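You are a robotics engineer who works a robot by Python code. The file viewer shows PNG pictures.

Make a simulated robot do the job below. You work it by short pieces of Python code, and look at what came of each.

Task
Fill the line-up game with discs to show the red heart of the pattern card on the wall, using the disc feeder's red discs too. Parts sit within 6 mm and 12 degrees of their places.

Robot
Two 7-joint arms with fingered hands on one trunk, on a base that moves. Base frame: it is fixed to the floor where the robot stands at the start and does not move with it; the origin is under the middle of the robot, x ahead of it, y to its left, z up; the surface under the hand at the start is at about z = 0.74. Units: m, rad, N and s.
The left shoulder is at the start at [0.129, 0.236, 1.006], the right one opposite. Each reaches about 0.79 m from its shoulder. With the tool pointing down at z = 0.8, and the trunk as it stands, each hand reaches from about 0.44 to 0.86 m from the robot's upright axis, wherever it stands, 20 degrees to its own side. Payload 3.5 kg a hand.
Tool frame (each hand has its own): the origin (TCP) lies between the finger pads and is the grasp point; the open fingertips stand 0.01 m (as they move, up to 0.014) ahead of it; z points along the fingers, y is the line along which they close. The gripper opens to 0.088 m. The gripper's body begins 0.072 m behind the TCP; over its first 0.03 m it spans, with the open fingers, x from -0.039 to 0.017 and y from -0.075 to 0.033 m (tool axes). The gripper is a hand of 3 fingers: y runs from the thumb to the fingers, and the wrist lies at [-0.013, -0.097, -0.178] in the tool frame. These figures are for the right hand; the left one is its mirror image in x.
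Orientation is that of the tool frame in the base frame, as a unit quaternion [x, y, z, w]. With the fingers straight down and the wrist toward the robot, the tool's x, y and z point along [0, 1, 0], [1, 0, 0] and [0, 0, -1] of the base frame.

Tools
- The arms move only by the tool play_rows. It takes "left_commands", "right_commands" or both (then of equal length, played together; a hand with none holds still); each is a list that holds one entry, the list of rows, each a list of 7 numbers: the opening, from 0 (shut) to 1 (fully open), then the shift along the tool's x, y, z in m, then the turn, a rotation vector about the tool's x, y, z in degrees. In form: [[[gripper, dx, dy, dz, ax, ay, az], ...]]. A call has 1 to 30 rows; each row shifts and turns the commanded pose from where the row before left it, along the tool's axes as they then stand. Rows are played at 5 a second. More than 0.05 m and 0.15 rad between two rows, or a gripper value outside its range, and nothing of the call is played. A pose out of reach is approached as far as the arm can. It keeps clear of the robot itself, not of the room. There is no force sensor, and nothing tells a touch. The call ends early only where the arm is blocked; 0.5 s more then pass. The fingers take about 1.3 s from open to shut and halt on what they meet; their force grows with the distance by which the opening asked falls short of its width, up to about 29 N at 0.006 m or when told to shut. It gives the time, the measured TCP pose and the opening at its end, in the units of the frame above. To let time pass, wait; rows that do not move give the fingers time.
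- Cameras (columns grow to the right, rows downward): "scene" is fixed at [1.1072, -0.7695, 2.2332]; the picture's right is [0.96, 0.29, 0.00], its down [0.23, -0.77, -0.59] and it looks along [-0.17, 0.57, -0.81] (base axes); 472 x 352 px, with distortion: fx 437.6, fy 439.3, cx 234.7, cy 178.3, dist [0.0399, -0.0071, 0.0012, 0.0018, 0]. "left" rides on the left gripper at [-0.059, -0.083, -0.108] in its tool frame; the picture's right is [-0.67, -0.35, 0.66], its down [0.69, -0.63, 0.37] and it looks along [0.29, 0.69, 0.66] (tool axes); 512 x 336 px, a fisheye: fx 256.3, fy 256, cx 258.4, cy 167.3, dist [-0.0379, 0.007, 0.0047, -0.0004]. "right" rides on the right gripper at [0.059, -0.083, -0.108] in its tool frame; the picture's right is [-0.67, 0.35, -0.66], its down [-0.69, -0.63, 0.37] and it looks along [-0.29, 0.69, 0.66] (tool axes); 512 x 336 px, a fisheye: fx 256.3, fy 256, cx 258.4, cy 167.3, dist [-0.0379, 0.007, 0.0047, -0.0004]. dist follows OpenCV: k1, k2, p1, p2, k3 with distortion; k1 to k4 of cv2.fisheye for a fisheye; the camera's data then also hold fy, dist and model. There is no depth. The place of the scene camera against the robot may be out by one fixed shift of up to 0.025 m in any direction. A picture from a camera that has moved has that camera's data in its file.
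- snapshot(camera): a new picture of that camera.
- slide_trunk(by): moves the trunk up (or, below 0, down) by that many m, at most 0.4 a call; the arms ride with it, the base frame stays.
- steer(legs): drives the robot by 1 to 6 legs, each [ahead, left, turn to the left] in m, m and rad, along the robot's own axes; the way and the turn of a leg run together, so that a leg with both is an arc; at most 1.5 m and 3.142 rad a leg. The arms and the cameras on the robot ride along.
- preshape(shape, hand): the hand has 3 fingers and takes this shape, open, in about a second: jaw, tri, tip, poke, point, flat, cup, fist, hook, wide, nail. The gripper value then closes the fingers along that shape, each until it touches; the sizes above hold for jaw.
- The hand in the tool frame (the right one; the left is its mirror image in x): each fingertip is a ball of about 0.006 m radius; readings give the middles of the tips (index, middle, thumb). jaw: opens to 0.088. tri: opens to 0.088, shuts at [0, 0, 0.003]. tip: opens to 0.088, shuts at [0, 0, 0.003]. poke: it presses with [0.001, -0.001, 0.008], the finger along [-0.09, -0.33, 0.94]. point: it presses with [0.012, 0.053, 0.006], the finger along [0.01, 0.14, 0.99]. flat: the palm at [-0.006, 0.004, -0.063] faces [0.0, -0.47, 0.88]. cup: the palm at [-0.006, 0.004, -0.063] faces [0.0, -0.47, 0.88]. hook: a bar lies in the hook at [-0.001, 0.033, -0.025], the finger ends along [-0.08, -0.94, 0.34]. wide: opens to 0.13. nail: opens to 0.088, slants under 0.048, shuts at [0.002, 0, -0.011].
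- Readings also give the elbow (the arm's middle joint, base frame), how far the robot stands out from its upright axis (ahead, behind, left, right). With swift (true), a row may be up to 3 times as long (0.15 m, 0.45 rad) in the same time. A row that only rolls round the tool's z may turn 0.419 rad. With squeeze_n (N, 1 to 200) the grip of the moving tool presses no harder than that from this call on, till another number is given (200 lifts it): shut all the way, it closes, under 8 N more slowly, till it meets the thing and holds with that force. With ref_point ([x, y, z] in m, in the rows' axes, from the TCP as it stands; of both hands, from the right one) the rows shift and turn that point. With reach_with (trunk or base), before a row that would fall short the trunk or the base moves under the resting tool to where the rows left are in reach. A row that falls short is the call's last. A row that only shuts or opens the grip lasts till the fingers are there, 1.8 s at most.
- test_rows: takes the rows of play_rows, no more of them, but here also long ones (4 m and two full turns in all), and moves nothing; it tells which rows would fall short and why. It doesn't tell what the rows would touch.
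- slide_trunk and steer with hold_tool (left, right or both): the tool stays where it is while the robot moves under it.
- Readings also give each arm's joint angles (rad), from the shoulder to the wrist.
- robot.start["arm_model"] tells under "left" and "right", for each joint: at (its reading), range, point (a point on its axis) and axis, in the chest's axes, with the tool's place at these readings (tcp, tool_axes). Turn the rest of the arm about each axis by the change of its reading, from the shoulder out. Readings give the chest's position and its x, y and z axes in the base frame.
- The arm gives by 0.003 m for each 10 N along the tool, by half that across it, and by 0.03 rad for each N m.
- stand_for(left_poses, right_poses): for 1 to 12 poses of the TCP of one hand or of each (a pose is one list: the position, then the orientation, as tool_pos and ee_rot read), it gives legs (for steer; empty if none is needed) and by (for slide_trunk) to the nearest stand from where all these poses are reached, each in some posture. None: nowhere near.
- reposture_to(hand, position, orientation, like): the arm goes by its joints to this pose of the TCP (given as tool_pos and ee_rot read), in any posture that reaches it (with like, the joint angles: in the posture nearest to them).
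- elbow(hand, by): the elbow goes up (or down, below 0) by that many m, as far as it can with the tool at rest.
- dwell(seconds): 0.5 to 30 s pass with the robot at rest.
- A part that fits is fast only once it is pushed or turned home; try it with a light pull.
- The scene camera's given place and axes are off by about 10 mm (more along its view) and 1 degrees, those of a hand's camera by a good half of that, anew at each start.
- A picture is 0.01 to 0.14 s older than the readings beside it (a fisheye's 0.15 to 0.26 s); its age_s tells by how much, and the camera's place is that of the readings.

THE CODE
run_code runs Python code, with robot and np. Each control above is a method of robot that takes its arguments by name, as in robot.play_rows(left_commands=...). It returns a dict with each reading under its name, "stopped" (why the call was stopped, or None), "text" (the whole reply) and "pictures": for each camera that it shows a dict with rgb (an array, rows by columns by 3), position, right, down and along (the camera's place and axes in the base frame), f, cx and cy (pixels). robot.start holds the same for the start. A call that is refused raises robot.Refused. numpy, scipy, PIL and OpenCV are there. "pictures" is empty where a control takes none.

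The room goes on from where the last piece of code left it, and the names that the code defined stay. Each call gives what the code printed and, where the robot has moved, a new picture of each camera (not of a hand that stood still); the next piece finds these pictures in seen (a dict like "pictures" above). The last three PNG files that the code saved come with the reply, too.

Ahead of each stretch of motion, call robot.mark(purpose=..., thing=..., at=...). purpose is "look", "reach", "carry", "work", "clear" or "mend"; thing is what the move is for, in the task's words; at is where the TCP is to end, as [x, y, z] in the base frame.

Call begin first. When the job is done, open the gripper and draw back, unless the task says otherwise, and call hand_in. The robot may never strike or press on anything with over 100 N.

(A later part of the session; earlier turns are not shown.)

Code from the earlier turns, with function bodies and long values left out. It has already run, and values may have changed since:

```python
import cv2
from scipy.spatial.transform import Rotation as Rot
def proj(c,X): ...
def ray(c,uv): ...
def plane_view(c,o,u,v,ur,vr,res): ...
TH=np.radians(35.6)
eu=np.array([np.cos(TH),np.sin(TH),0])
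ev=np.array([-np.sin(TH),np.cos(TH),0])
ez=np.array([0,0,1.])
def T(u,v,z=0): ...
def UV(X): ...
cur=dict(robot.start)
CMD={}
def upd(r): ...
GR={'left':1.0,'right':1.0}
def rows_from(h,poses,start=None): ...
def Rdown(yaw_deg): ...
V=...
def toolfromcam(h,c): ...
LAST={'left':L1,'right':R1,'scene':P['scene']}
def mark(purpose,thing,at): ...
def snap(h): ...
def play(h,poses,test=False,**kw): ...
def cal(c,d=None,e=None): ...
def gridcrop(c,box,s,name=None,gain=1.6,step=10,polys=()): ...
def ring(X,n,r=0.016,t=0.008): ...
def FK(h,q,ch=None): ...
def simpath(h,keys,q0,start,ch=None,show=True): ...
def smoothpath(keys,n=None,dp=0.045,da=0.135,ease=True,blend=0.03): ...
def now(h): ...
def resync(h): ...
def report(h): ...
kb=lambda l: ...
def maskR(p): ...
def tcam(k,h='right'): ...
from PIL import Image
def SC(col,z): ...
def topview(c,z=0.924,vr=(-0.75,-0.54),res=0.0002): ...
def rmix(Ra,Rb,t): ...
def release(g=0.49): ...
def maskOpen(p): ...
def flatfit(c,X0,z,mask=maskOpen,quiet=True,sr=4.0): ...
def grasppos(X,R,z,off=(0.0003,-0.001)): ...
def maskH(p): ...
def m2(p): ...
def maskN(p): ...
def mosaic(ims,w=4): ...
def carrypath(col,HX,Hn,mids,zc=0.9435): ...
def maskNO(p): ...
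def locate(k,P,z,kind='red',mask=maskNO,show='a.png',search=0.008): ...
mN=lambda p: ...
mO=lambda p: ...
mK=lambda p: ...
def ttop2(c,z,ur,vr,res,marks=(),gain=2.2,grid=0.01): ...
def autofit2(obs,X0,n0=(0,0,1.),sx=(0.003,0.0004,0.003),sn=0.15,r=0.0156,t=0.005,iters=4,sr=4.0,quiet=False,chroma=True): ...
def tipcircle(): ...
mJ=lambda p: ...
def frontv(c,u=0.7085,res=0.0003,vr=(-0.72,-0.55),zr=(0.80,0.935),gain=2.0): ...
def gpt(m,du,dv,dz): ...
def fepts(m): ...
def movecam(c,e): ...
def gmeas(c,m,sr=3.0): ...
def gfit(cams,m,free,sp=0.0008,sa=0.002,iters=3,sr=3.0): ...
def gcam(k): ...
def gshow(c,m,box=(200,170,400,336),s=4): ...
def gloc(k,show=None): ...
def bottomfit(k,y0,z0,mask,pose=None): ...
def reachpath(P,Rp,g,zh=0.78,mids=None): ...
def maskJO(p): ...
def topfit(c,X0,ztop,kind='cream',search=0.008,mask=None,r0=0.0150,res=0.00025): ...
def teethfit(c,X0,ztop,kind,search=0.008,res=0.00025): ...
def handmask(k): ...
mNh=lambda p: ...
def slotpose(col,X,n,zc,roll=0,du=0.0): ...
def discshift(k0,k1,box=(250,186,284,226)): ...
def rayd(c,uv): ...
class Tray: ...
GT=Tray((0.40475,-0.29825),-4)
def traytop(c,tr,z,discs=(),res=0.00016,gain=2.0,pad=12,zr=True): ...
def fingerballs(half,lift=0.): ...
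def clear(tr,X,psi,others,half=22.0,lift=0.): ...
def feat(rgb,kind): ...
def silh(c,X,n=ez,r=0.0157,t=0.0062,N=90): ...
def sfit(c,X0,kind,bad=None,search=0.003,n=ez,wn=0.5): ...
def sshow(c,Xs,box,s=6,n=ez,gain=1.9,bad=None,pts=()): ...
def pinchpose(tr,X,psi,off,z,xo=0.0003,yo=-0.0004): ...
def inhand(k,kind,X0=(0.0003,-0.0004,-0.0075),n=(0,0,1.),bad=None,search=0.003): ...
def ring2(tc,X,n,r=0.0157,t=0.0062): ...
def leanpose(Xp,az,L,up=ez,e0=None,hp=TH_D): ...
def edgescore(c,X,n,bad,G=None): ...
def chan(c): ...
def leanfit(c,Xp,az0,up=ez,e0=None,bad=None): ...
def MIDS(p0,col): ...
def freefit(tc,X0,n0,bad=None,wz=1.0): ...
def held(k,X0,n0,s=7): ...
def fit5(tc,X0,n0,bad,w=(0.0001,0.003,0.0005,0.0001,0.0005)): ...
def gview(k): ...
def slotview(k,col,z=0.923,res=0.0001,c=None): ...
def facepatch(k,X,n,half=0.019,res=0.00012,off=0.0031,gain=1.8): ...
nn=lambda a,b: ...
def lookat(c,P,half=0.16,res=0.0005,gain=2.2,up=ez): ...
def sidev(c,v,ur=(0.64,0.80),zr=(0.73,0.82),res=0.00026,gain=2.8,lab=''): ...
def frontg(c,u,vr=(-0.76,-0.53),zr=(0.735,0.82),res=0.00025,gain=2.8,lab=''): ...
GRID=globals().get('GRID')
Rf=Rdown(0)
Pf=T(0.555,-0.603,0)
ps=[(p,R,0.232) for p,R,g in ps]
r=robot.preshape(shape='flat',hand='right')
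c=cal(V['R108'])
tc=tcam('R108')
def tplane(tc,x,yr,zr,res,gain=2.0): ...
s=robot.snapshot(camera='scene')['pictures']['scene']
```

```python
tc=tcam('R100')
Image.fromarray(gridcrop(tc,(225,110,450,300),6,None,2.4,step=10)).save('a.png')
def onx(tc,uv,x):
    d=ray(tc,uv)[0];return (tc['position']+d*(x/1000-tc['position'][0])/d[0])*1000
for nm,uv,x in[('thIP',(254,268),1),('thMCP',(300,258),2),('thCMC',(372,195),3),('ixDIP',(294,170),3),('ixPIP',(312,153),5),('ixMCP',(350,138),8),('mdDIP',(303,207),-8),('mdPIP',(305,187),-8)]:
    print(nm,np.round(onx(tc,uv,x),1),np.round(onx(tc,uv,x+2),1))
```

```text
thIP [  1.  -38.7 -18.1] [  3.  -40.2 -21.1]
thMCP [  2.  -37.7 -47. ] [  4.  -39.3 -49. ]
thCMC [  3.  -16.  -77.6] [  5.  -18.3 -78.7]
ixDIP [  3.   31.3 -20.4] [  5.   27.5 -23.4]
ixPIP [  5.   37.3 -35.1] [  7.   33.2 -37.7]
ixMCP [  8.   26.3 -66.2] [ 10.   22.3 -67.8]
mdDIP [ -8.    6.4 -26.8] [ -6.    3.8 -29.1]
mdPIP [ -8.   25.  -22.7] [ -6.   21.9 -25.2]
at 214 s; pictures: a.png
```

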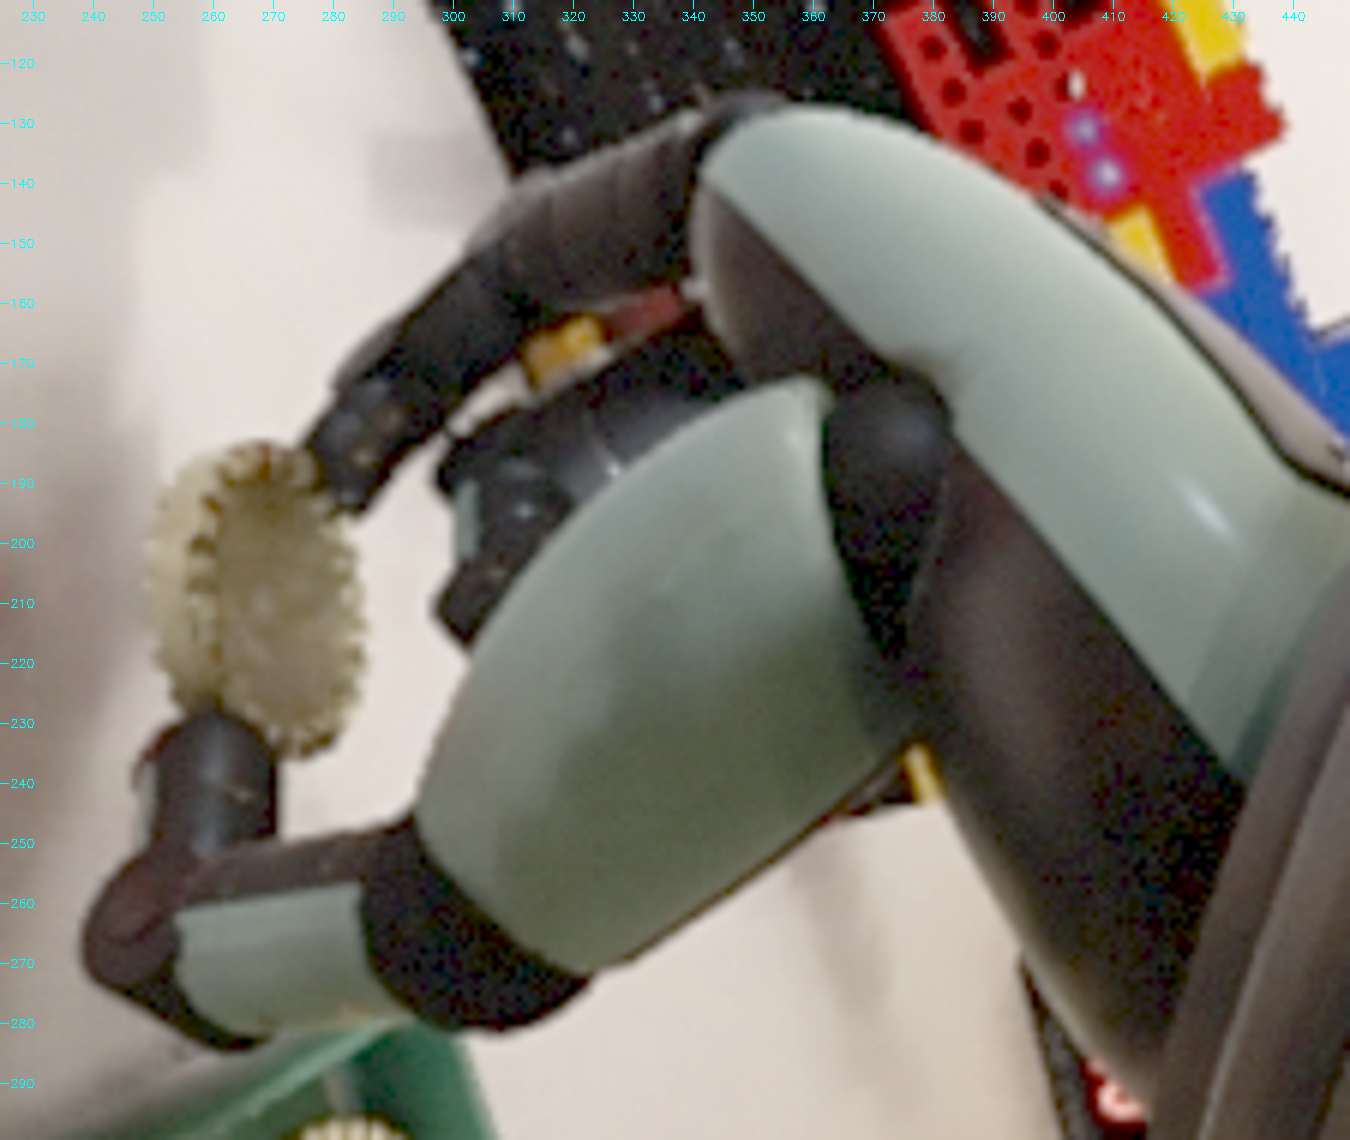

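```python
def chain(pts,n=7):
    pts=np.array(pts,float);return np.vstack([np.linspace(a,b,n) for a,b in zip(pts[:-1],pts[1:])])
def nailmodel(extra=0.):
    e=extra
    th=chain([(0.5,-21-e,-11,5.8),(1.5,-39-e,-21,7.5),(2,-38-e/2,-47,9),(2,-17,-78,13)])
    ix=chain([(1.5,19+e,-10.4,5.8),(3,31+e,-20,6.5),(5,38+e*.7,-35,7),(7.5,28,-66,9)])
    md=chain([(-7.5,-2,-43,6),(-8,6,-27,6.5),(-8,25,-24,7),(-8,28,-66,9)])
    body=np.vstack([chain([(-8,22,-72,14),(-17,-25,-95,22),(-13,-50,-125,30),(-13,-97,-178,48)]),chain([(59,-83,-108,17),(30,-75,-135,8)])])
    return dict(th=th,ix=ix,md=md,body=body)
BOX=dict(lip=(670,674.5,-738,-554,700,754),lw=(670,767,-554,-541,700,796),rw=(670,767,-750,-738,700,796),board=(708,730,-750,-541,785,923),strip=(681,710,-660,-632,785,790),tab=(681,687,-660,-632,781,802),table=(330,1000,-800,800,600,740))
def boxd(P,b):
    lo=np.array(b[0::2]);hi=np.array(b[1::2]);return np.linalg.norm(np.maximum(np.maximum(lo-P,P-hi),0),axis=1)
UVM=np.array([eu,ev,ez])
def handclear(p,R,M):
    S=np.vstack(list(M.values()));P=(p*1000+R.apply(S[:,:3]))@UVM.T
    return {k:(boxd(P,b)-S[:,3]).min() for k,b in BOX.items()}
def tiltpinch(ud,vd,yaw,th,zc=0.7515):
    R=Rdown(yaw);sg=1 if yaw>0 else -1;R=R*Rot.from_euler('y',np.radians(-sg*th))
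    return T(ud,vd,zc)-R.apply([0.001,-0.001,-0.0107]),R
p,R=tiltpinch(0.69,-0.6,90,30);print(np.round(UV(R.apply([0,0,1])),2))
M=nailmodel(3.5);q0=np.array([1.07,0.83,0.01,0.92,1.13,-1.23,0.16]);out=[]
for yaw in(50,60,70,80,90,100,110,-60,-70,-80,-90,-100,-110):
    for th in(10,20,30,40,50,60):
        best=None
        for ud in np.arange(0.691,0.716,0.003):
            for vd in np.arange(-0.72,-0.57,0.004):
                p,R=tiltpinch(ud,vd,yaw,th);cl_=handclear(p,R,M)
                S=M['md'];Pm=(p*1000+R.apply(S[:,:3]))@UVM.T
                cl_['disc']=(np.hypot(np.maximum(np.hypot(Pm[:,0]-ud*1000,Pm[:,1]-vd*1000)-15.8,0),np.maximum(Pm[:,2]-751.8,0))-S[:,3]).min()
                cl_['table']+=5;m=min(cl_.values())
                if best is None or m>best[0]: best=(m,ud,vd,min(cl_,key=cl_.get),p,R)
        if best[0]>0.5:
            wr=UV(best[4]+best[5].apply([-0.013,-0.097,-0.178]))
            print(yaw,th,'clear %.1f at %.3f %.3f %s'%best[:4],'wrist',np.round(wr,2),'reach %.3f'%np.linalg.norm(wr-[0.045,-0.38,1.0]))
print(cur['stands out'],cur['trunk travel left (down, up)'],UV(np.array(cur['chest position'])))
```

```text
[ 0.5   0.   -0.87]
70 40 clear 1.3 at 0.703 -0.628 board wrist [ 0.58 -0.69  0.89] reach 0.625
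70 50 clear 2.0 at 0.709 -0.628 board wrist [ 0.56 -0.68  0.87] reach 0.612
80 30 clear 1.7 at 0.694 -0.624 tab wrist [ 0.61 -0.71  0.9 ] reach 0.657
80 40 clear 2.3 at 0.697 -0.612 lip wrist [ 0.58 -0.69  0.89] reach 0.632
80 50 clear 3.4 at 0.703 -0.620 lip wrist [ 0.57 -0.69  0.87] reach 0.625
90 40 clear 1.9 at 0.691 -0.624 lip wrist [ 0.59 -0.72  0.89] reach 0.655
90 50 clear 2.7 at 0.700 -0.616 tab wrist [ 0.58 -0.71  0.87] reach 0.644
-70 40 clear 0.5 at 0.703 -0.680 disc wrist [ 0.56 -0.63  0.87] reach 0.586
-80 30 clear 2.8 at 0.697 -0.648 disc wrist [ 0.59 -0.57  0.89] reach 0.584
-80 40 clear 0.5 at 0.697 -0.656 disc wrist [ 0.56 -0.58  0.87] reach 0.572
-90 40 clear 0.5 at 0.700 -0.656 disc wrist [ 0.58 -0.56  0.87] reach 0.581
[0.732, 0.262, 0.601, 0.547] [-0.098, 0.357] [-0.01082832 -0.14413538  1.0071    ]
at 214 s; pictures: none, as the robot has not moved
```

```python
MF=dict(md=chain([(-9,86.9,-14.1,6),(-8.5,62,-38,7.5),(-8,36,-63,9)],10),ix=chain([(9.1,80.5,-20.3,6),(8.5,58,-41,7.5),(7.5,35,-64,9)],10),th=chain([(40.8,45.2,-39.4,7),(38,27,-50,8),(28,5,-65,10),(8,-17,-80,14)]),body=M['body'])
def flatpose(u,v,z,yaw,pitch):
    R=Rdown(yaw)*Rot.from_euler('x',np.radians(-pitch));return T(u,v,z)-R.apply([-0.009,0.0869,-0.0141]),R
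for yaw,pitch in((10,21),(14,21),(18,21),(14,25)):
    for u,v,z in((0.736,-0.604,0.7615),(0.736,-0.604,0.7565),(0.72,-0.609,0.7565),(0.70,-0.616,0.7565),(0.69,-0.60,0.765)):
        p,R=flatpose(u,v,z,yaw,pitch);print(yaw,pitch,u,v,z,{k:round(x,1) for k,x in handclear(p,R,MF).items() if x<12})
p,R=flatpose(0.736,-0.604,0.7565,14,21)
print(robot.test_rows(right_commands=[rows_from('right',[(p,R,1.0)])])['text'][:500])
pp,Rpp=tiltpinch(0.701,-0.617,80,45)
r=robot.stand_for(right_poses=[list(pp)+list(Rpp.as_quat())]);print(r['text'])
print(robot.test_rows(right_commands=[rows_from('right',[(pp,Rpp,1.0)])])['text'][:700])
```

```text
10 21 0.736 -0.604 0.7615 {'lip': np.float64(9.7), 'lw': np.float64(2.3), 'board': np.float64(3.2), 'strip': np.float64(10.3), 'tab': np.float64(10.3)}
10 21 0.736 -0.604 0.7565 {'lip': np.float64(4.8), 'lw': np.float64(2.3), 'board': np.float64(7.6), 'strip': np.float64(10.5), 'tab': np.float64(10.3), 'table': np.float64(10.5)}
10 21 0.72 -0.609 0.7565 {'lip': np.float64(5.6), 'lw': np.float64(8.5), 'strip': np.float64(11.1), 'tab': np.float64(9.6), 'table': np.float64(10.5)}
10 21 0.7 -0.616 0.7565 {'lip': np.float64(4.5), 'tab': np.float64(11.9), 'table': np.float64(10.5)}
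10 21 0.69 -0.6 0.765 {'lip': np.float64(9.1)}
14 21 0.736 -0.604 0.7615 {'lip': np.float64(9.4), 'lw': np.float64(6.3), 'board': np.float64(3.0), 'strip': np.float64(6.0), 'tab': np.float64(6.0)}
14 21 0.736 -0.604 0.7565 {'lip': np.float64(4.5), 'lw': np.float64(6.3), 'board': np.float64(7.4), 'strip': np.float64(6.3), 'tab': np.float64(6.0), 'table': np.float64(10.5)}
14 21 0.72 -0.609 0.7565 {'lip': np.float64(7.1), 'strip': np.float64(8.4), 'tab': np.float64(6.6), 'table': np.float64(10.5)}
14 21 0.7 -0.616 0.7565 {'lip': np.float64(4.0), 'tab': np.float64(10.7), 'table': np.float64(10.5)}
14 21 0.69 -0.6 0.765 {'lip': np.float64(8.8)}
18 21 0.736 -0.604 0.7615 {'lip': np.float64(9.2), 'lw': np.float64(10.5), 'board': np.float64(2.7), 'strip': np.float64(1.8), 'tab': np.float64(1.8)}
18 21 0.736 -0.604 0.7565 {'lip': np.float64(4.2), 'lw': np.float64(10.5), 'board': np.float64(7.1), 'strip': np.float64(2.1), 'tab': np.float64(1.8), 'table': np.float64(10.5)}
18 21 0.72 -0.609 0.7565 {'lip': np.float64(8.7), 'strip': np.float64(5.8), 'tab': np.float64(3.7), 'table': np.float64(10.5)}
18 21 0.7 -0.616 0.7565 {'lip': np.float64(3.7), 'tab': np.float64(9.5), 'table': np.float64(10.5)}
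18 21 0.69 -0.6 0.765 {'lip': np.float64(8.6)}
14 25 0.736 -0.604 0.7615 {'lip': np.float64(6.0), 'lw': np.float64(6.4), 'board': np.float64(5.4), 'strip': np.float64(6.4), 'tab': np.float64(6.1)}
14 25 0.736 -0.604 0.7565 {'lip': np.float64(1.0), 'lw': np.float64(6.4), 'board': np.float64(10.1), 'strip': np.float64(7.8), 'tab': np.float64(6.5), 'table': np.float64(10.5)}
14 25 0.72 -0.609 0.7565 {'lip': np.float64(5.0), 'strip': np.float64(10.6), 'tab': np.float64(8.3), 'table': np.float64(10.5)}
14 25 0.7 -0.616 0.7565 {'lip': np.float64(2.7), 'table': np.float64(10.5)}
14 25 0.69 -0.6 0.765 {'lip': np.float64(8.2)}
every row is in reach
right fingertips at the last pose, as now bent (base frame): [[0.932, -0.056, 0.761], [0.951, -0.061, 0.758], [0.882, -0.066, 0.766]]
legs: [[0.15, -0.075, 0.0]]
by: 0.0
right hand would fall short: row 1 (row 1: the arm is stretched; short by 0.028 m and 0.279 rad; no clear posture reaches the last pose from here; it does with the base 0.1 m ahead and 0.0 to the left; with reach_with the robot looks for a place from which the rows are in reach)
right fingertips at the last pose, as now bent (base frame): [[0.884, -0.025, 0.754], [0.896, -0.011, 0.762], [0.867, -0.071, 0.745]]
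at 214 s; pictures: scene
```

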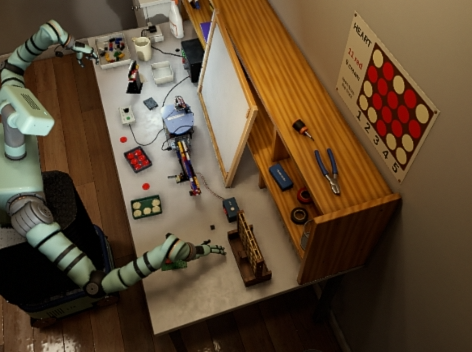

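```python
pa,Ra=flatpose(0.660,-0.618,0.772,14,21);pb,_=flatpose(0.700,-0.611,0.7635,14,21)
mark('mend','cream disc behind the board',pb)
ps=smoothpath([now('right'),(pa,Ra,1.0),(pb,Ra,1.0)],dp=0.02,da=0.09,blend=0.012);ps+=[ps[-1]]*2
print(len(ps),[round(min(handclear(p,R,MF).values()),1) for p,R,_ in ps])
r=play('right',ps);V['R109']=LAST['right'];print(cur['right_fingertips'])
c=cal(V['R109']);pt,Rt=toolfromcam('right',V['R109']);tips=[pt+Rt.apply(f) for f in cur['right_fingertips']]
def boxlines(b,col=(0,255,255)):
    b=np.array(b)/1000;out=[]
    for i in range(3):
        for s1 in(0,1):
            for s2 in(0,1):
                P=np.zeros((12,3));P[:,i]=np.linspace(b[2*i],b[2*i+1],12);j,k=(i+1)%3,(i+2)%3;P[:,j]=b[2*j+s1];P[:,k]=b[2*k+s2];out.append((P@UVM,col))
    return out
def gamepolys(): return boxlines((670,674.5,-738,-554,740,754))+boxlines((670,767,-554,-541,740,796))+boxlines(BOX['tab'])+boxlines((708,730,-738,-554,785,790))
uv=proj(c,T(0.72,-0.60,0.765))[0].astype(int);print(uv)
Image.fromarray(gridcrop(c,(uv[0]-75,uv[1]-70,uv[0]+75,uv[1]+70),7,None,2.4,step=0,polys=gamepolys()+list(ring(T(0.739,-0.604,0.7487),ez,r=0.0157,t=0.0062))+[([t],(255,0,255)) for t in tips])).save('a.png')
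```

```text
10 [np.float64(31.4), np.float64(27.0), np.float64(23.1), np.float64(19.6), np.float64(16.3), np.float64(9.4), np.float64(9.5), np.float64(10.5), np.float64(10.5), np.float64(10.5)]
right cmd [ 0.624  -0.6207  0.7192] cam [ 1.5 -0.9  1.6] rd [ 1.9 -0.6  1.5] deg [ 0.02 -0.26 -0.08] open 0.0 q [ 0.82  0.82  0.21  1.02  1.47 -1.03 -0.43] elb [ 0.21 -0.57  0.83] t 215.7
[[0.0097, 0.0804, -0.0213], [-0.0095, 0.0884, -0.0164], [0.0343, 0.0463, -0.0387]]
[306 126]
at 216 s; pictures: scene, right, a.png
```

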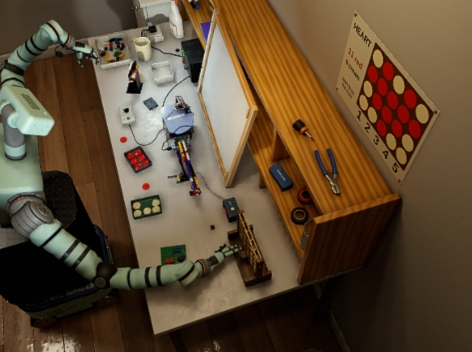

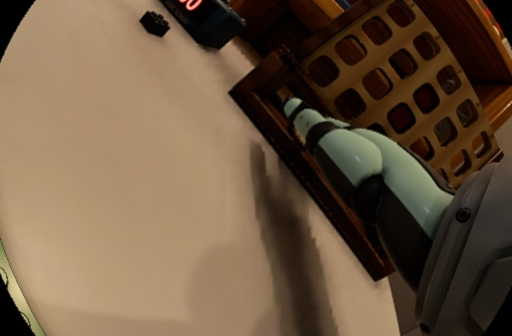

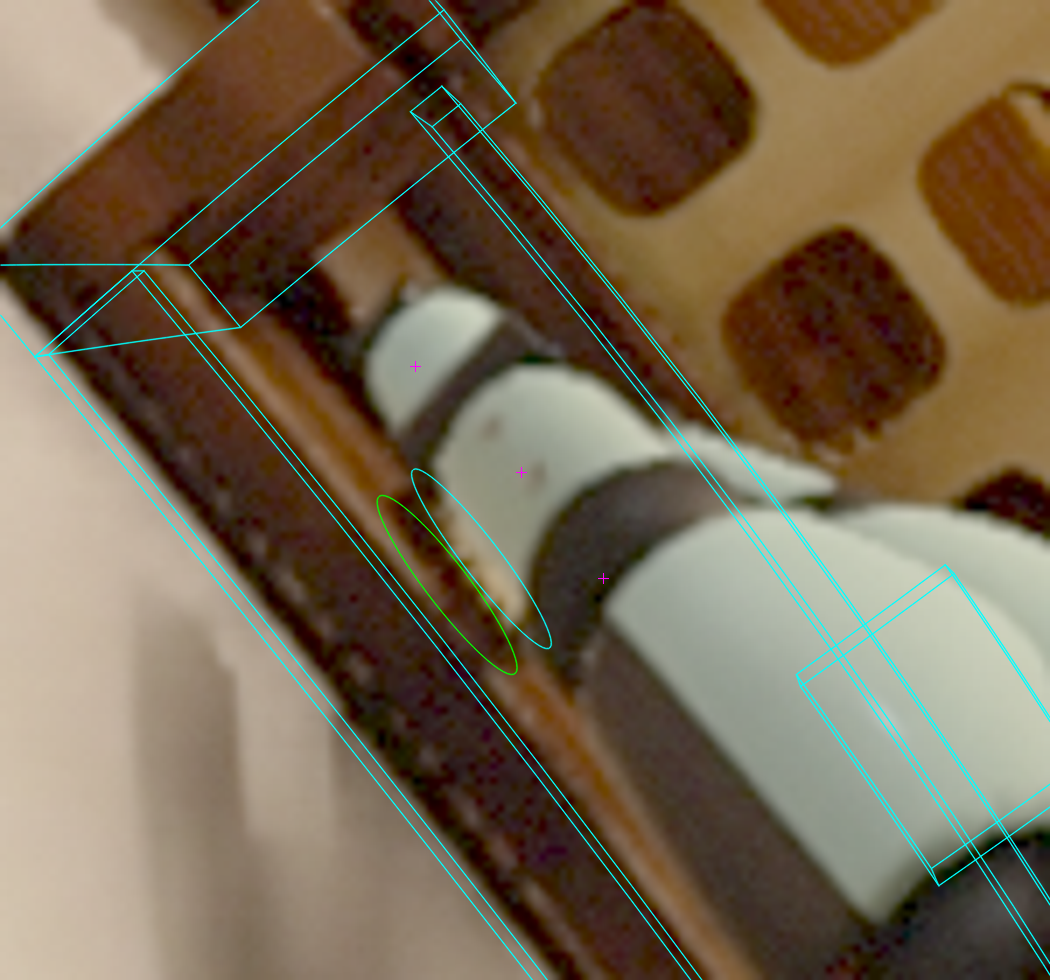

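```python
pg,Rg=gloc('R109');c=gview('R109');tips=[pg+Rg.apply(f) for f in cur['right_fingertips']];print(np.round([UV(t) for t in tips],4))
p,R=CMD['right'];print(np.round([UV(p+R.apply(f)) for f in cur['right_fingertips']],4))
im=gridcrop(c,(uv[0]-75,uv[1]-70,uv[0]+75,uv[1]+70),6,None,2.4,step=0,polys=gamepolys()+list(ring(T(0.739,-0.604,0.7487),ez,r=0.0157,t=0.0062))+[([t],(255,0,255)) for t in tips])
c8=gview('R108');u8=proj(c8,T(0.72,-0.60,0.765))[0].astype(int)
im2=gridcrop(c8,(u8[0]-75,u8[1]-70,u8[0]+75,u8[1]+70),6,None,2.4,step=0,polys=gamepolys()+list(ring(T(0.739,-0.604,0.7487),ez,r=0.0157,t=0.0062)))
Image.fromarray(np.hstack([im,im2])).save('a.png')
```

```text
R109 tool in game frame [ 0.626  -0.6229  0.7227] corr [ 0.4 -1.3  1.9] [53] 0.12
[[ 0.6888 -0.5971  0.7717]
 [ 0.7024 -0.6135  0.77  ]
 [ 0.6459 -0.5825  0.7755]]
[[ 0.6871 -0.5949  0.7679]
 [ 0.7007 -0.6113  0.7662]
 [ 0.6442 -0.5803  0.7719]]
at 216 s; pictures: a.png
```

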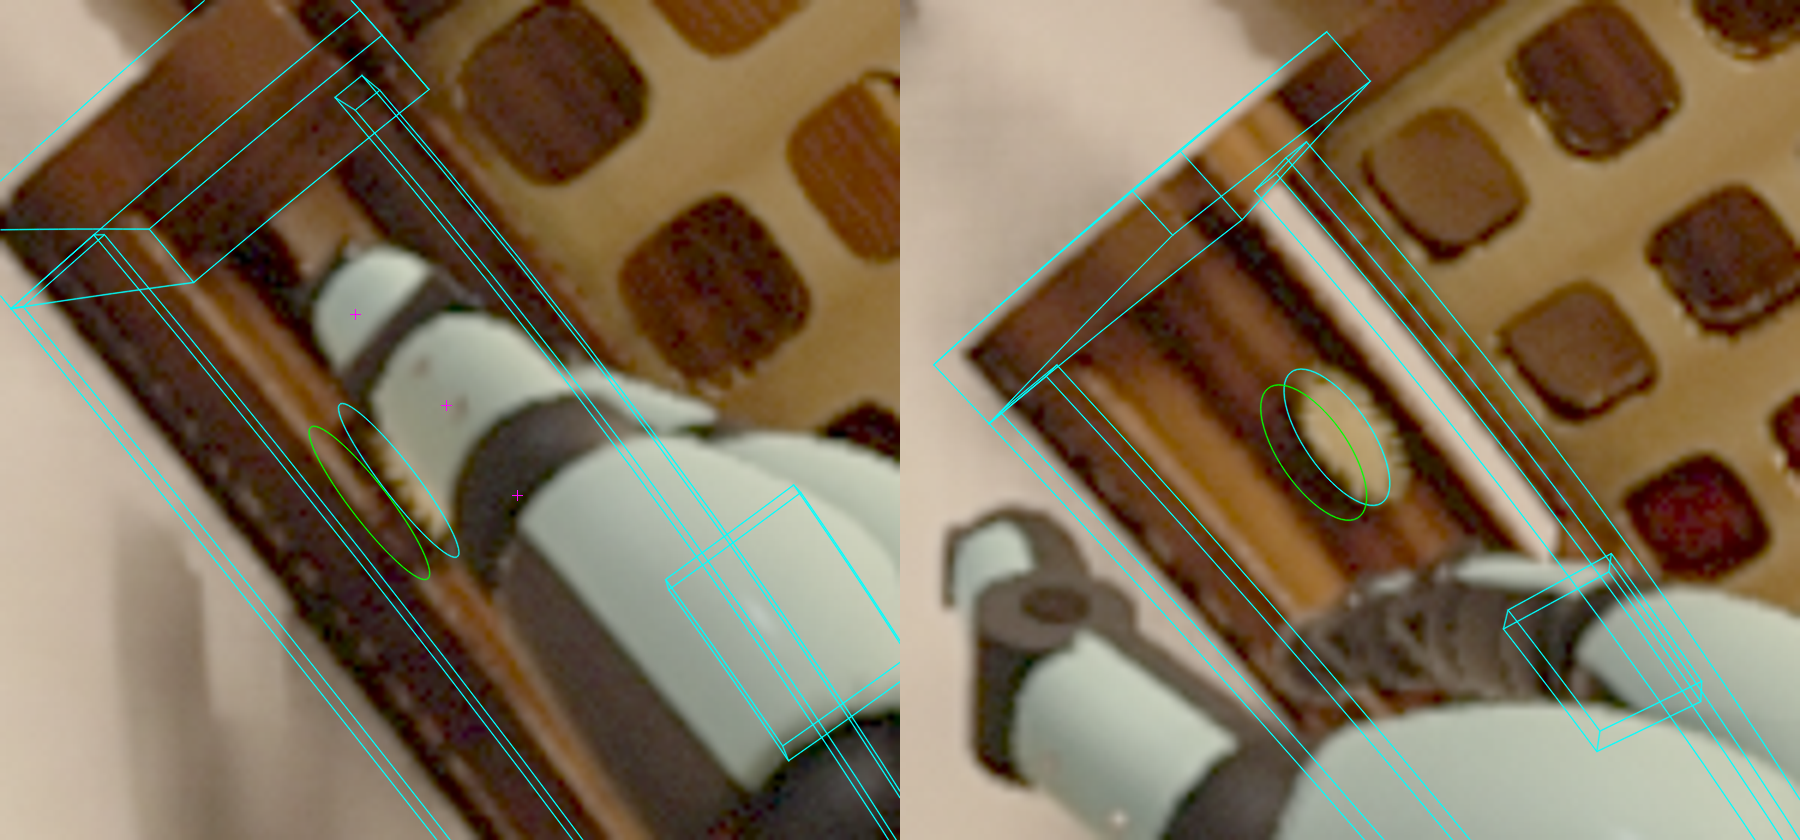

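```python
def flatpose(u,v,z,yaw=14,pitch=21):
    R=Rdown(yaw)*Rot.from_euler('x',np.radians(-pitch));return T(u,v,z)-R.apply([-0.0095,0.0884,-0.0164]),R
way=[(0.710,-0.608,0.7615),(0.722,-0.605,0.7595),(0.733,-0.602,0.759),(0.733,-0.602,0.7555),(0.733,-0.602,0.753),(0.733,-0.602,0.753)]
ps=[flatpose(*w)+(1.0,) for w in way];mark('mend','cream disc behind the board',ps[-1][0])
r=play('right',ps);V['R110']=LAST['right'];print(cur['right_fingertips'])
pg,Rg=gloc('R110');c=gview('R110');tips=[pg+Rg.apply(f) for f in cur['right_fingertips']];print(np.round([UV(t) for t in tips],4))
uv=proj(c,T(0.72,-0.60,0.765))[0].astype(int)
Image.fromarray(gridcrop(c,(uv[0]-75,uv[1]-70,uv[0]+75,uv[1]+70),6,None,2.4,step=0,polys=list(ring(T(0.739,-0.604,0.7507),ez,r=0.0157,t=0.0062))+[([t],(255,0,255)) for t in tips])).save('a.png')
```

```text
right cmd [ 0.6563 -0.6113  0.706 ] cam [ 0.8 -0.6 -0.6] rd [1.5 0.2 2.3] deg [ 0.06 -0.41 -0.05] open 0.0 q [ 0.97  0.77  0.18  0.8   1.46 -0.97 -0.58] elb [ 0.24 -0.55  0.84] t 218.1
[[0.0097, 0.0804, -0.0213], [-0.009, 0.0893, -0.0179], [0.0335, 0.0477, -0.0394]]
R110 tool in game frame [ 0.6581 -0.6127  0.7023] corr [ 1.  -0.8 -3.1] [49] 0.26
[[ 0.7209 -0.5871  0.7515]
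 [ 0.7347 -0.603   0.7516]
 [ 0.6792 -0.573   0.7564]]
at 218 s; pictures: scene, right, a.png
```

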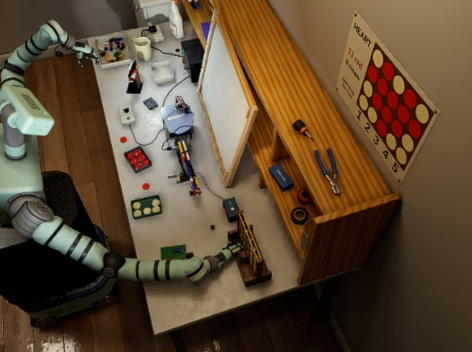

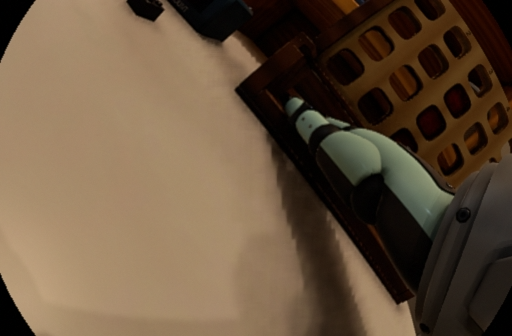

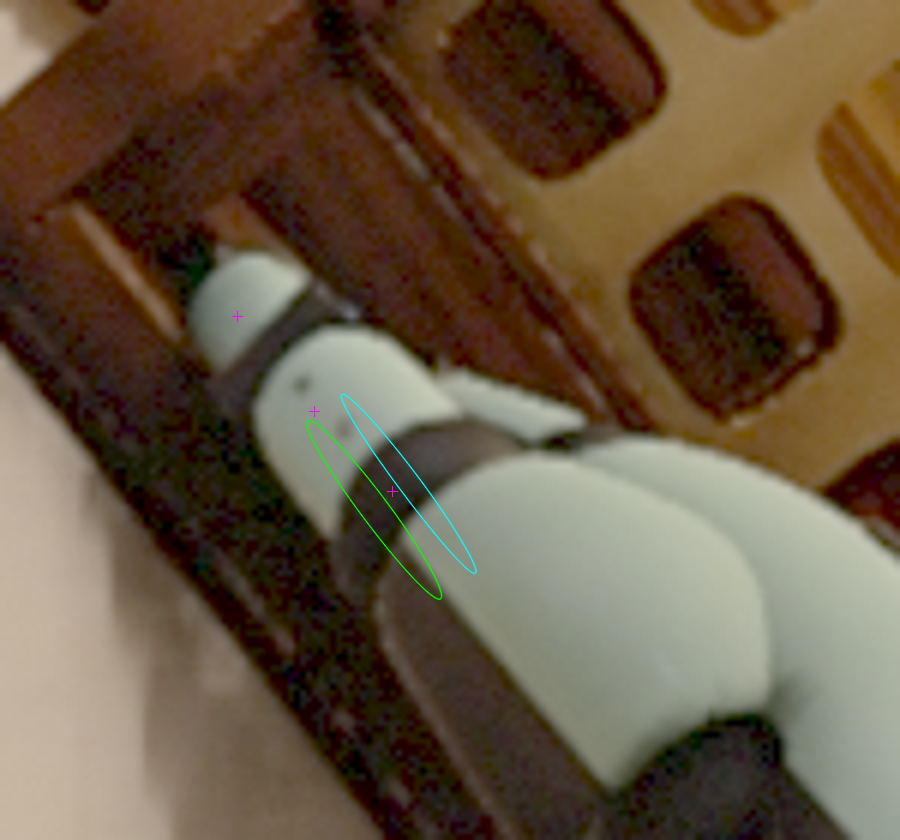

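```python
way=[(0.732,-0.602,0.753,14,18),(0.726,-0.604,0.753,14,18),(0.717,-0.607,0.753,14,18),(0.707,-0.610,0.753,14,18),(0.698,-0.613,0.753,14,18),(0.693,-0.615,0.753,14,18),(0.693,-0.615,0.753,14,18),(0.692,-0.615,0.759,14,18),(0.688,-0.616,0.767,14,16),(0.672,-0.619,0.774,14,12),(0.65,-0.622,0.782,14,7),(0.635,-0.624,0.788,14,3),(0.635,-0.624,0.788,14,3)]
ps=[flatpose(*w)+(1.0,) for w in way];mark('mend','draw the cream disc to the front of the game tray',ps[5][0])
r=play('right',ps);V['R111']=LAST['right'];print(cur['right_fingertips'])
pg,Rg=gloc('R111');c=gview('R111');uv=proj(c,T(0.71,-0.61,0.765))[0].astype(int)
Image.fromarray(gridcrop(c,(uv[0]-75,uv[1]-70,uv[0]+75,uv[1]+70),6,None,2.4,step=0,polys=gamepolys())).save('a.png')
Image.fromarray(ttop2(cal(V['R111']),0.7515,(0.66,0.76),(-0.68,-0.54),0.00018,gain=2.6)).save('b.png')
```

```text
right cmd [ 0.5479 -0.6359  0.767 ] cam [ 0.9  0.4 -0.9] rd [1.  0.1 0.7] deg [-0.17  0.01 -0.07] open 0.0 q [ 0.72  1.05  0.13  1.31  1.58 -1.45  0.08] elb [ 0.17 -0.63  0.87] t 221.2
[[0.0089, 0.0808, -0.0204], [-0.0092, 0.089, -0.016], [0.0344, 0.0484, -0.04]]
R111 tool in game frame [ 0.5487 -0.6367  0.7682] corr [-0.1 -1.1  2.1] [65] 0.09
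at 221 s; pictures: scene, right, a.png, b.png
```

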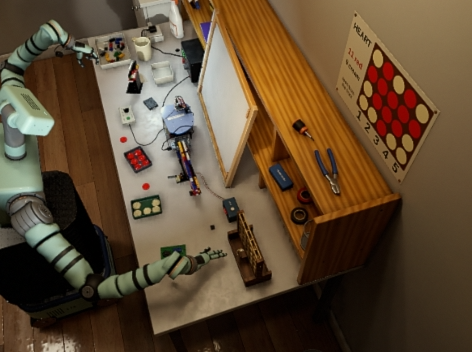

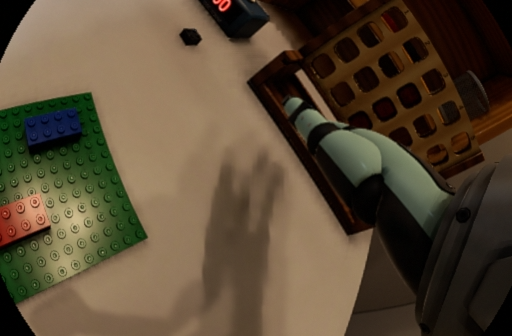

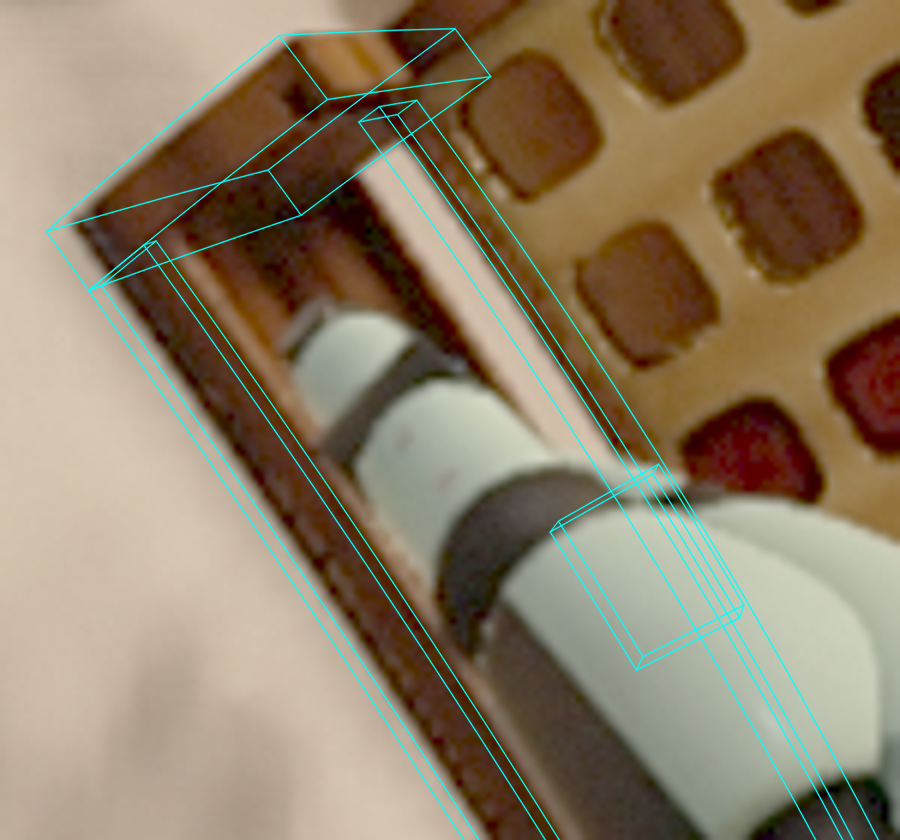

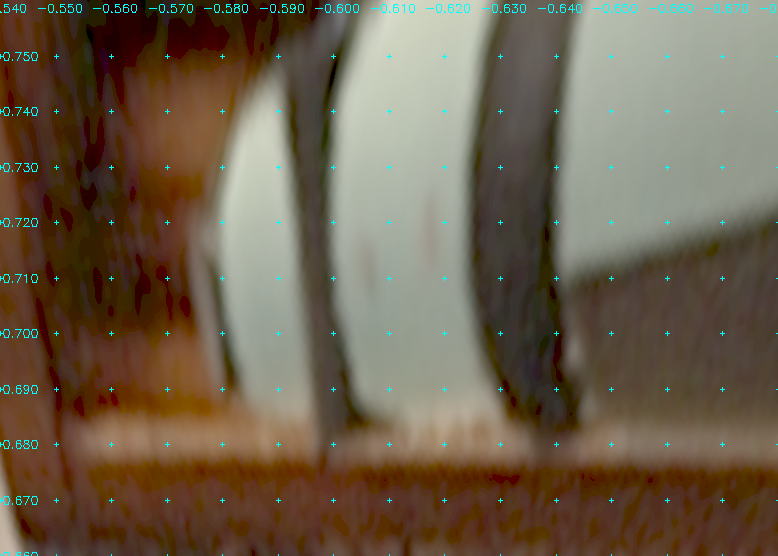

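```python
mark('mend','cream disc in the game tray',CMD['right'][0])
r=robot.preshape(shape='nail',hand='right');upd(r);GR['right']=1.0;V['R112']=snap('right');report('right')
s=robot.snapshot(camera='scene')['pictures']['scene'];V['S112']=s
c=cal(V['R112'])
Image.fromarray(np.hstack([gridcrop(s,(205,200,285,290),7,None,1.6,step=0),ttop2(c,0.7515,(0.66,0.7734),(-0.68,-0.54),0.00018,gain=2.6)[:630]])).save('b.png')
```

```text
right cmd [ 0.5479 -0.6359  0.767 ] cam [ 0.9  0.4 -0.8] rd [0.9 0.  0.8] deg [-0.12 -0.05 -0.01] open 0.0841 q [ 0.72  1.05  0.13  1.31  1.58 -1.45  0.08] elb [ 0.17 -0.63  0.87] t 222.1
at 222 s; pictures: scene, right, b.png
```

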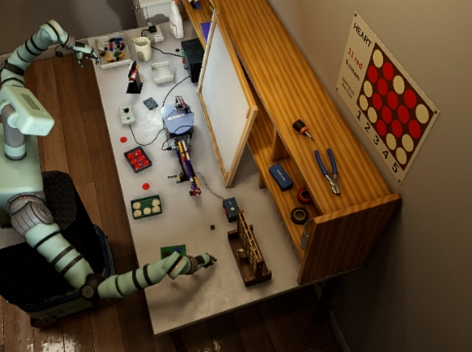

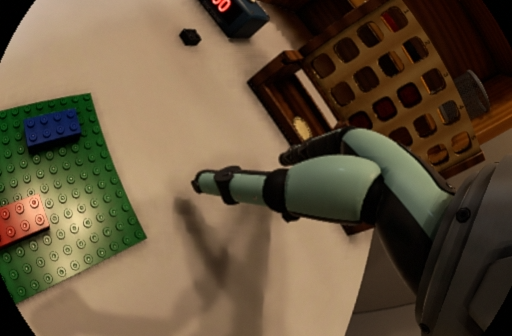

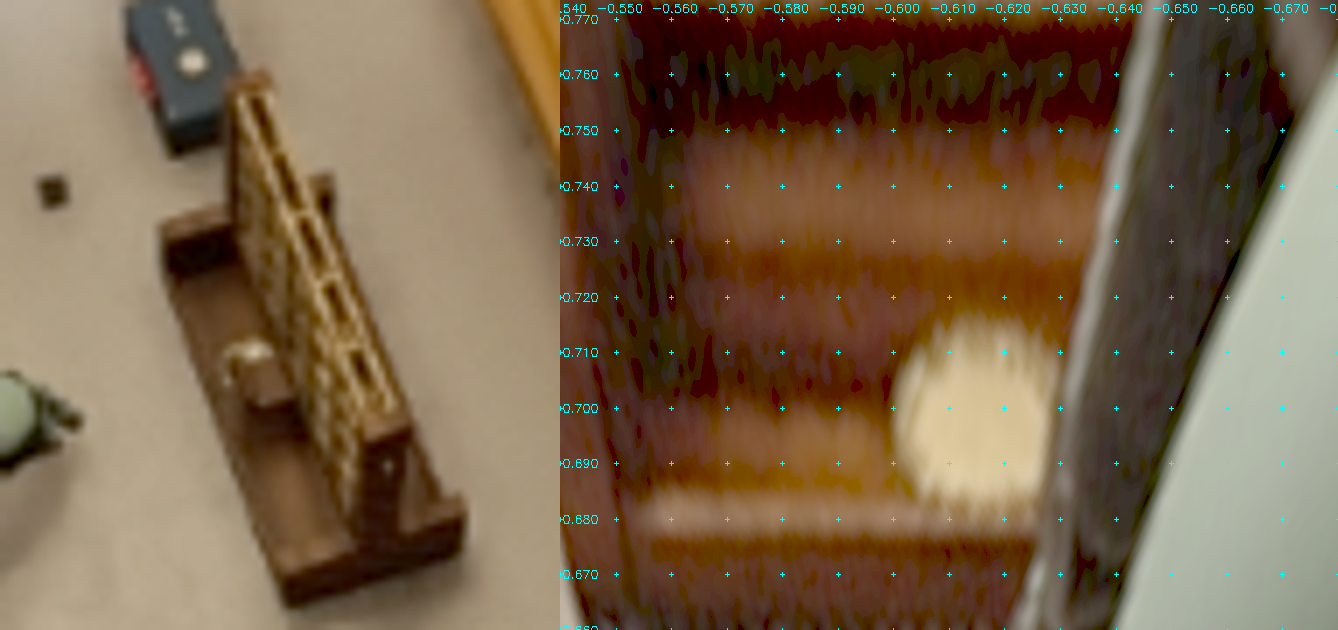

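```python
b=cur['robot x, y, heading'];print(np.round(UV([b[0],b[1],0]),3),np.degrees(b[2]-TH))
def chest(du,dv,dth=0):
    Rz=Rot.from_euler('z',np.radians(dth));o=np.array([b[0],b[1],0])
    return (Rz.apply(np.array(cur['chest position'])-o)+o+T(du,dv,0),Rz.apply(np.array(cur['chest axes'])))
pp,Rpp=tiltpinch(0.699,-0.6165,80,42)
print(handclear(pp,Rpp,nailmodel(3.5)))
```

```text
[-0.084 -0.143  0.   ] 0.439045313728782
{'lip': np.float64(3.070810342349466), 'lw': np.float64(11.340038215803133), 'rw': np.float64(74.39179221961513), 'board': np.float64(9.362369624717974), 'strip': np.float64(6.0303547819464836), 'tab': np.float64(3.56254778951115), 'table': np.float64(5.142491249177351)}
at 222 s; pictures: none, as the robot has not moved
```

```python
def chest(du=0.,dv=0.,dth=0.):
    b=cur['robot x, y, heading'];Rz=Rot.from_euler('z',np.radians(dth));o=np.array([b[0],b[1],0])
    return (Rz.apply(np.array(cur['chest position'])-o)+o+T(du,dv,0),Rz.as_matrix()@np.array(cur['chest axes']).T)
print(np.round(UV(FK('right',np.array(cur['right_joint angles']))[0]-CMD['right'][0])*1000,1))
q0=np.array(cur['right_joint angles'])
HXn=np.array([-0.002,0,-0.0108]);Hnn=nn(0.25,0)
for du,dv in((0.04,-0.10),(0.07,-0.04),(0.0,-0.18),(0.06,-0.10)):
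    print('shift',du,dv);ch=chest(du,dv);st=(CMD['right'][0]+T(du,dv,0),CMD['right'][1])
    simpath('right',[('pre',pp+T(-0.06,0,0.03),Rpp),('pinch',pp,Rpp),('out',T(0.62,-0.6,0.745),Rdown(60)),('plate',T(0.52,-0.58,0.74),Rdown(-10)),('green',GT.P(0,0,0.739),Rdown(-4)),('redA',T(0.44,-0.21,0.737),Rdown(10)),('slot1',*slotpose(1,HXn,Hnn,0.94)),('slot5',*slotpose(5,HXn,Hnn,0.94))],q0,st,ch)
```

```text
[-2.9  0.4  3.5]
shift 0.04 -0.1
pre      [ 0.83  0.83  0.09  1.34  1.7  -1.4  -1.26] worst 0.0000 elbow [ 0.25 -0.68  0.83] reach 0.496
pinch    [ 1.06  0.73  0.06  0.91  1.64 -1.34 -1.53] worst 0.0000 elbow [ 0.3  -0.63  0.85] reach 0.553
out      [ 1.09  0.84 -0.09  0.98  1.88 -1.81 -0.49] worst 0.0000 elbow [ 0.3  -0.65  0.88] reach 0.545
plate    [ 0.59  1.   -0.15  2.    1.17 -1.72  1.29] worst 0.0000 elbow [ 0.19 -0.72  0.84] reach 0.366
green    [ 0.97  0.48 -0.84  2.28  1.42 -2.76  2.48] worst 0.0000 elbow [ 0.28 -0.56  0.78] reach 0.298
redA     [ 1.17  0.37 -0.94  2.    1.14 -2.26  1.99] worst 0.0000 elbow [ 0.32 -0.51  0.81] reach 0.366
slot1    [ 1.11  0.43 -0.03  1.49 -0.12 -1.51  2.65] worst 0.0000 elbow [ 0.32 -0.55  0.82] reach 0.470
slot5    [ 1.04  0.61  0.19  1.38 -0.01 -1.2   2.39] worst 0.0000 elbow [ 0.3  -0.61  0.83] reach 0.490
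shift 0.07 -0.04
pre      [ 0.74  0.89  0.22  1.31  1.83 -1.49 -1.34] worst 0.0000 elbow [ 0.25 -0.64  0.83] reach 0.500
pinch    [ 0.99  0.8   0.17  0.9   1.73 -1.45 -1.59] worst 0.0000 elbow [ 0.31 -0.6   0.85] reach 0.553
out      [ 1.    0.93 -0.01  0.98  1.98 -1.88 -0.56] worst 0.0000 elbow [ 0.31 -0.62  0.88] reach 0.545
plate    [ 0.37  1.1   0.05  2.02  1.22 -1.58  1.13] worst 0.0000 elbow [ 0.16 -0.69  0.85] reach 0.362
green    [ 0.86  0.68 -0.8   2.49  1.43 -2.7   2.46] worst 0.0000 elbow [ 0.29 -0.56  0.79] reach 0.243
redA     [ 1.04  0.52 -0.9   2.24  1.2  -2.35  2.04] worst 0.0000 elbow [ 0.33 -0.5   0.8 ] reach 0.307
slot1    [ 0.99  0.51  0.08  1.63 -0.02 -1.48  2.54] worst 0.0000 elbow [ 0.32 -0.52  0.81] reach 0.445
slot5    [ 0.94  0.7   0.29  1.42  0.12 -1.14  2.29] worst 0.0000 elbow [ 0.31 -0.58  0.83] reach 0.484
shift 0.0 -0.18
pre      [ 0.98  0.73 -0.07  1.29  1.54 -1.3  -1.16] worst 0.0000 elbow [ 0.25 -0.72  0.84] reach 0.503
pinch    [ 1.21  0.62 -0.07  0.79  1.53 -1.2  -1.5 ] worst 0.0000 elbow [ 0.3  -0.67  0.87] reach 0.564
out      [ 1.24  0.68 -0.16  0.87  1.72 -1.72 -0.47] worst 0.0000 elbow [ 0.3  -0.68  0.88] reach 0.557
plate    [ 0.82  0.79 -0.31  1.89  1.08 -1.9   1.42] worst 0.0000 elbow [ 0.21 -0.74  0.82] reach 0.390
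green    [ 1.    0.15 -0.76  1.95  1.06 -2.62  2.15] worst 0.0000 elbow [ 0.24 -0.54  0.77] reach 0.378
redA     [ 1.31  0.14 -0.93  1.62  1.   -2.08  1.84] worst 0.0000 elbow [ 0.29 -0.51  0.83] reach 0.448
slot1    [ 1.29  0.29 -0.12  1.21 -0.26 -1.5   2.79] worst 0.0000 elbow [ 0.31 -0.57  0.85] reach 0.515
slot5    [ 1.19  0.47  0.1   1.24 -0.19 -1.23  2.51] worst 0.0000 elbow [ 0.3  -0.64  0.85] reach 0.512
shift 0.06 -0.1
pre      [ 0.75  0.85  0.11  1.44  1.71 -1.4  -1.21] worst 0.0000 elbow [ 0.25 -0.68  0.83] reach 0.479
pinch    [ 0.97  0.75  0.07  1.06  1.65 -1.35 -1.45] worst 0.0000 elbow [ 0.3  -0.65  0.84] reach 0.536
out      [ 1.    0.89 -0.11  1.12  1.93 -1.78 -0.44] worst 0.0000 elbow [ 0.3  -0.67  0.87] reach 0.528
plate    [ 0.53  1.07 -0.15  2.08  1.18 -1.7   1.35] worst 0.0000 elbow [ 0.19 -0.73  0.85] reach 0.348
green    [ 1.09  0.58 -1.    2.34  1.55 -2.77  2.71] worst 0.0000 elbow [ 0.33 -0.57  0.82] reach 0.282
redA     [ 1.18  0.38 -0.99  2.06  1.19 -2.32  2.11] worst 0.0000 elbow [ 0.35 -0.51  0.82] reach 0.352
slot1    [ 1.06  0.44 -0.05  1.6  -0.07 -1.59  2.67] worst 0.0000 elbow [ 0.33 -0.56  0.81] reach 0.451
slot5    [ 0.98  0.62  0.2   1.49  0.04 -1.26  2.4 ] worst 0.0000 elbow [ 0.31 -0.62  0.82] reach 0.472
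at 222 s; pictures: none, as the robot has not moved
```

```python
mark('mend','stand nearer the game to pinch the cream disc',CMD['right'][0])
r=robot.steer(legs=[[0.025,-0.12,0]],hold_tool='right');upd(r);print(r['stopped'])
b=cur['robot x, y, heading'];print(np.round(UV([b[0],b[1],0]),3),np.degrees(b[2]-TH))
for h in('left','right'): snap(h)
report('right');resync('left');old=CMD['right'];resync('right');V['R113']=LAST['right']
pg,Rg=gloc('R113');print(np.round(UV(CMD['right'][0]),4))
c=cal(V['R113']);X=sfit(c,T(0.699,-0.6165,0.7485),'cream',None,search=0.004,wn=0.1);print(np.round(UV(X),4))
X2=sfit(cal(V['R112']),T(0.699,-0.6165,0.7485),'cream',None,search=0.004,wn=0.1);print(np.round(UV(X2),4))
```

```text
None
[-0.057 -0.266  0.   ] 0.2671579751895349
right cmd [ 0.5479 -0.6359  0.767 ] cam [-0.  -1.4 -0.6] rd [ 0.7 -1.   0.7] deg [-0.12 -0.13  0.01] open 0.0826 q [ 0.64  1.    0.03  1.75  1.42 -1.51  0.53] elb [ 0.19 -0.74  0.84] t 225.2
R113 tool in game frame [ 0.5493 -0.639   0.7683] corr [ 1.4 -1.7  2. ] [66] 0.1
[ 0.5482 -0.6371  0.767 ]
[ 0.6965 -0.6158  0.7485]
[ 0.6957 -0.6135  0.7485]
at 225 s; pictures: scene, left
```

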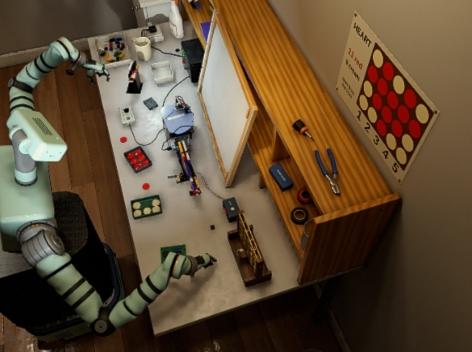

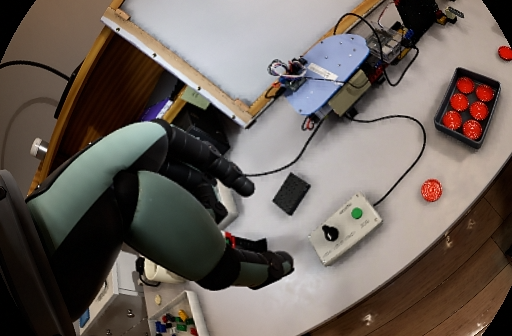

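```python
ud,vd=0.6935,-0.6155
for yaw in(76,80,84,88,92):
    print(yaw,[ (th,)+tuple(round(float(x),1) for x in (lambda c:(c['lip'],c['tab'],c['board'],c['lw']))(handclear(*tiltpinch(ud,vd,yaw,th),nailmodel(3.5)))) for th in(30,35,40,45)])
pp,Rpp=tiltpinch(ud,vd,85,38)
keys=[now('right'),(T(0.625,-0.62,0.785),rmix(CMD['right'][1],Rpp,0.85),0.46),(pp+T(-0.022,0,0.024),Rpp,0.46)]
ps=smoothpath(keys,blend=0.03);print(len(ps),[round(min(handclear(p,R,nailmodel(30*(g-0.3))).values()),1) for p,R,g in ps])
simpath('right',[('pre',ps[-1][0],Rpp),('pinch',pp,Rpp)],cur['right_joint angles'],CMD['right'])
print(play('right',ps+[(pp,Rpp,0.46)],test=True)[:300])
```

```text
76 [(30, -0.4, 4.2, 7.0, 10.5), (35, -1.2, 6.6, 9.4, 10.1), (40, -2.0, 8.9, 11.3, 9.8), (45, -2.8, 11.0, 13.0, 9.4)]
80 [(30, 1.3, 2.1, 8.8, 11.0), (35, 0.4, 4.5, 11.0, 10.7), (40, -0.5, 6.8, 12.7, 10.4), (45, -1.3, 9.2, 14.6, 10.2)]
84 [(30, 3.5, -0.2, 10.6, 11.6), (35, 2.6, 2.4, 12.5, 11.5), (40, 1.7, 4.8, 14.3, 11.3), (45, 0.7, 7.2, 16.1, 11.2)]
88 [(30, 6.0, -2.7, 12.3, 12.5), (35, 4.9, 0.1, 14.0, 12.5), (40, 3.6, 2.8, 15.8, 12.4), (45, 2.3, 5.4, 17.3, 12.4)]
92 [(30, 5.2, -5.1, 13.8, 13.6), (35, 3.9, -2.3, 15.6, 13.7), (40, 2.7, 0.5, 17.3, 13.7), (45, 1.4, 3.3, 18.6, 13.8)]
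12 [np.float64(30.3), np.float64(31.2), np.float64(32.4), np.float64(33.9), np.float64(35.6), np.float64(37.6), np.float64(39.7), np.float64(42.0), np.float64(44.5), np.float64(43.6), np.float64(23.1), np.float64(6.7)]
pre      [ 1.08  0.78 -0.02  0.99  1.77 -1.47 -1.39] worst 0.0000 elbow [ 0.29 -0.66  0.87] reach 0.544
pinch    [ 1.19  0.72 -0.02  0.75  1.73 -1.43 -1.56] worst 0.0000 elbow [ 0.31 -0.64  0.88] reach 0.567
every row is in reach
right fingertips at the last pose, as now bent (base frame): [[0.904, -0.048, 0.743], [0.914, -0.103, 0.78], [0.954, -0.134, 0.744]]
at 225 s; pictures: scene
```

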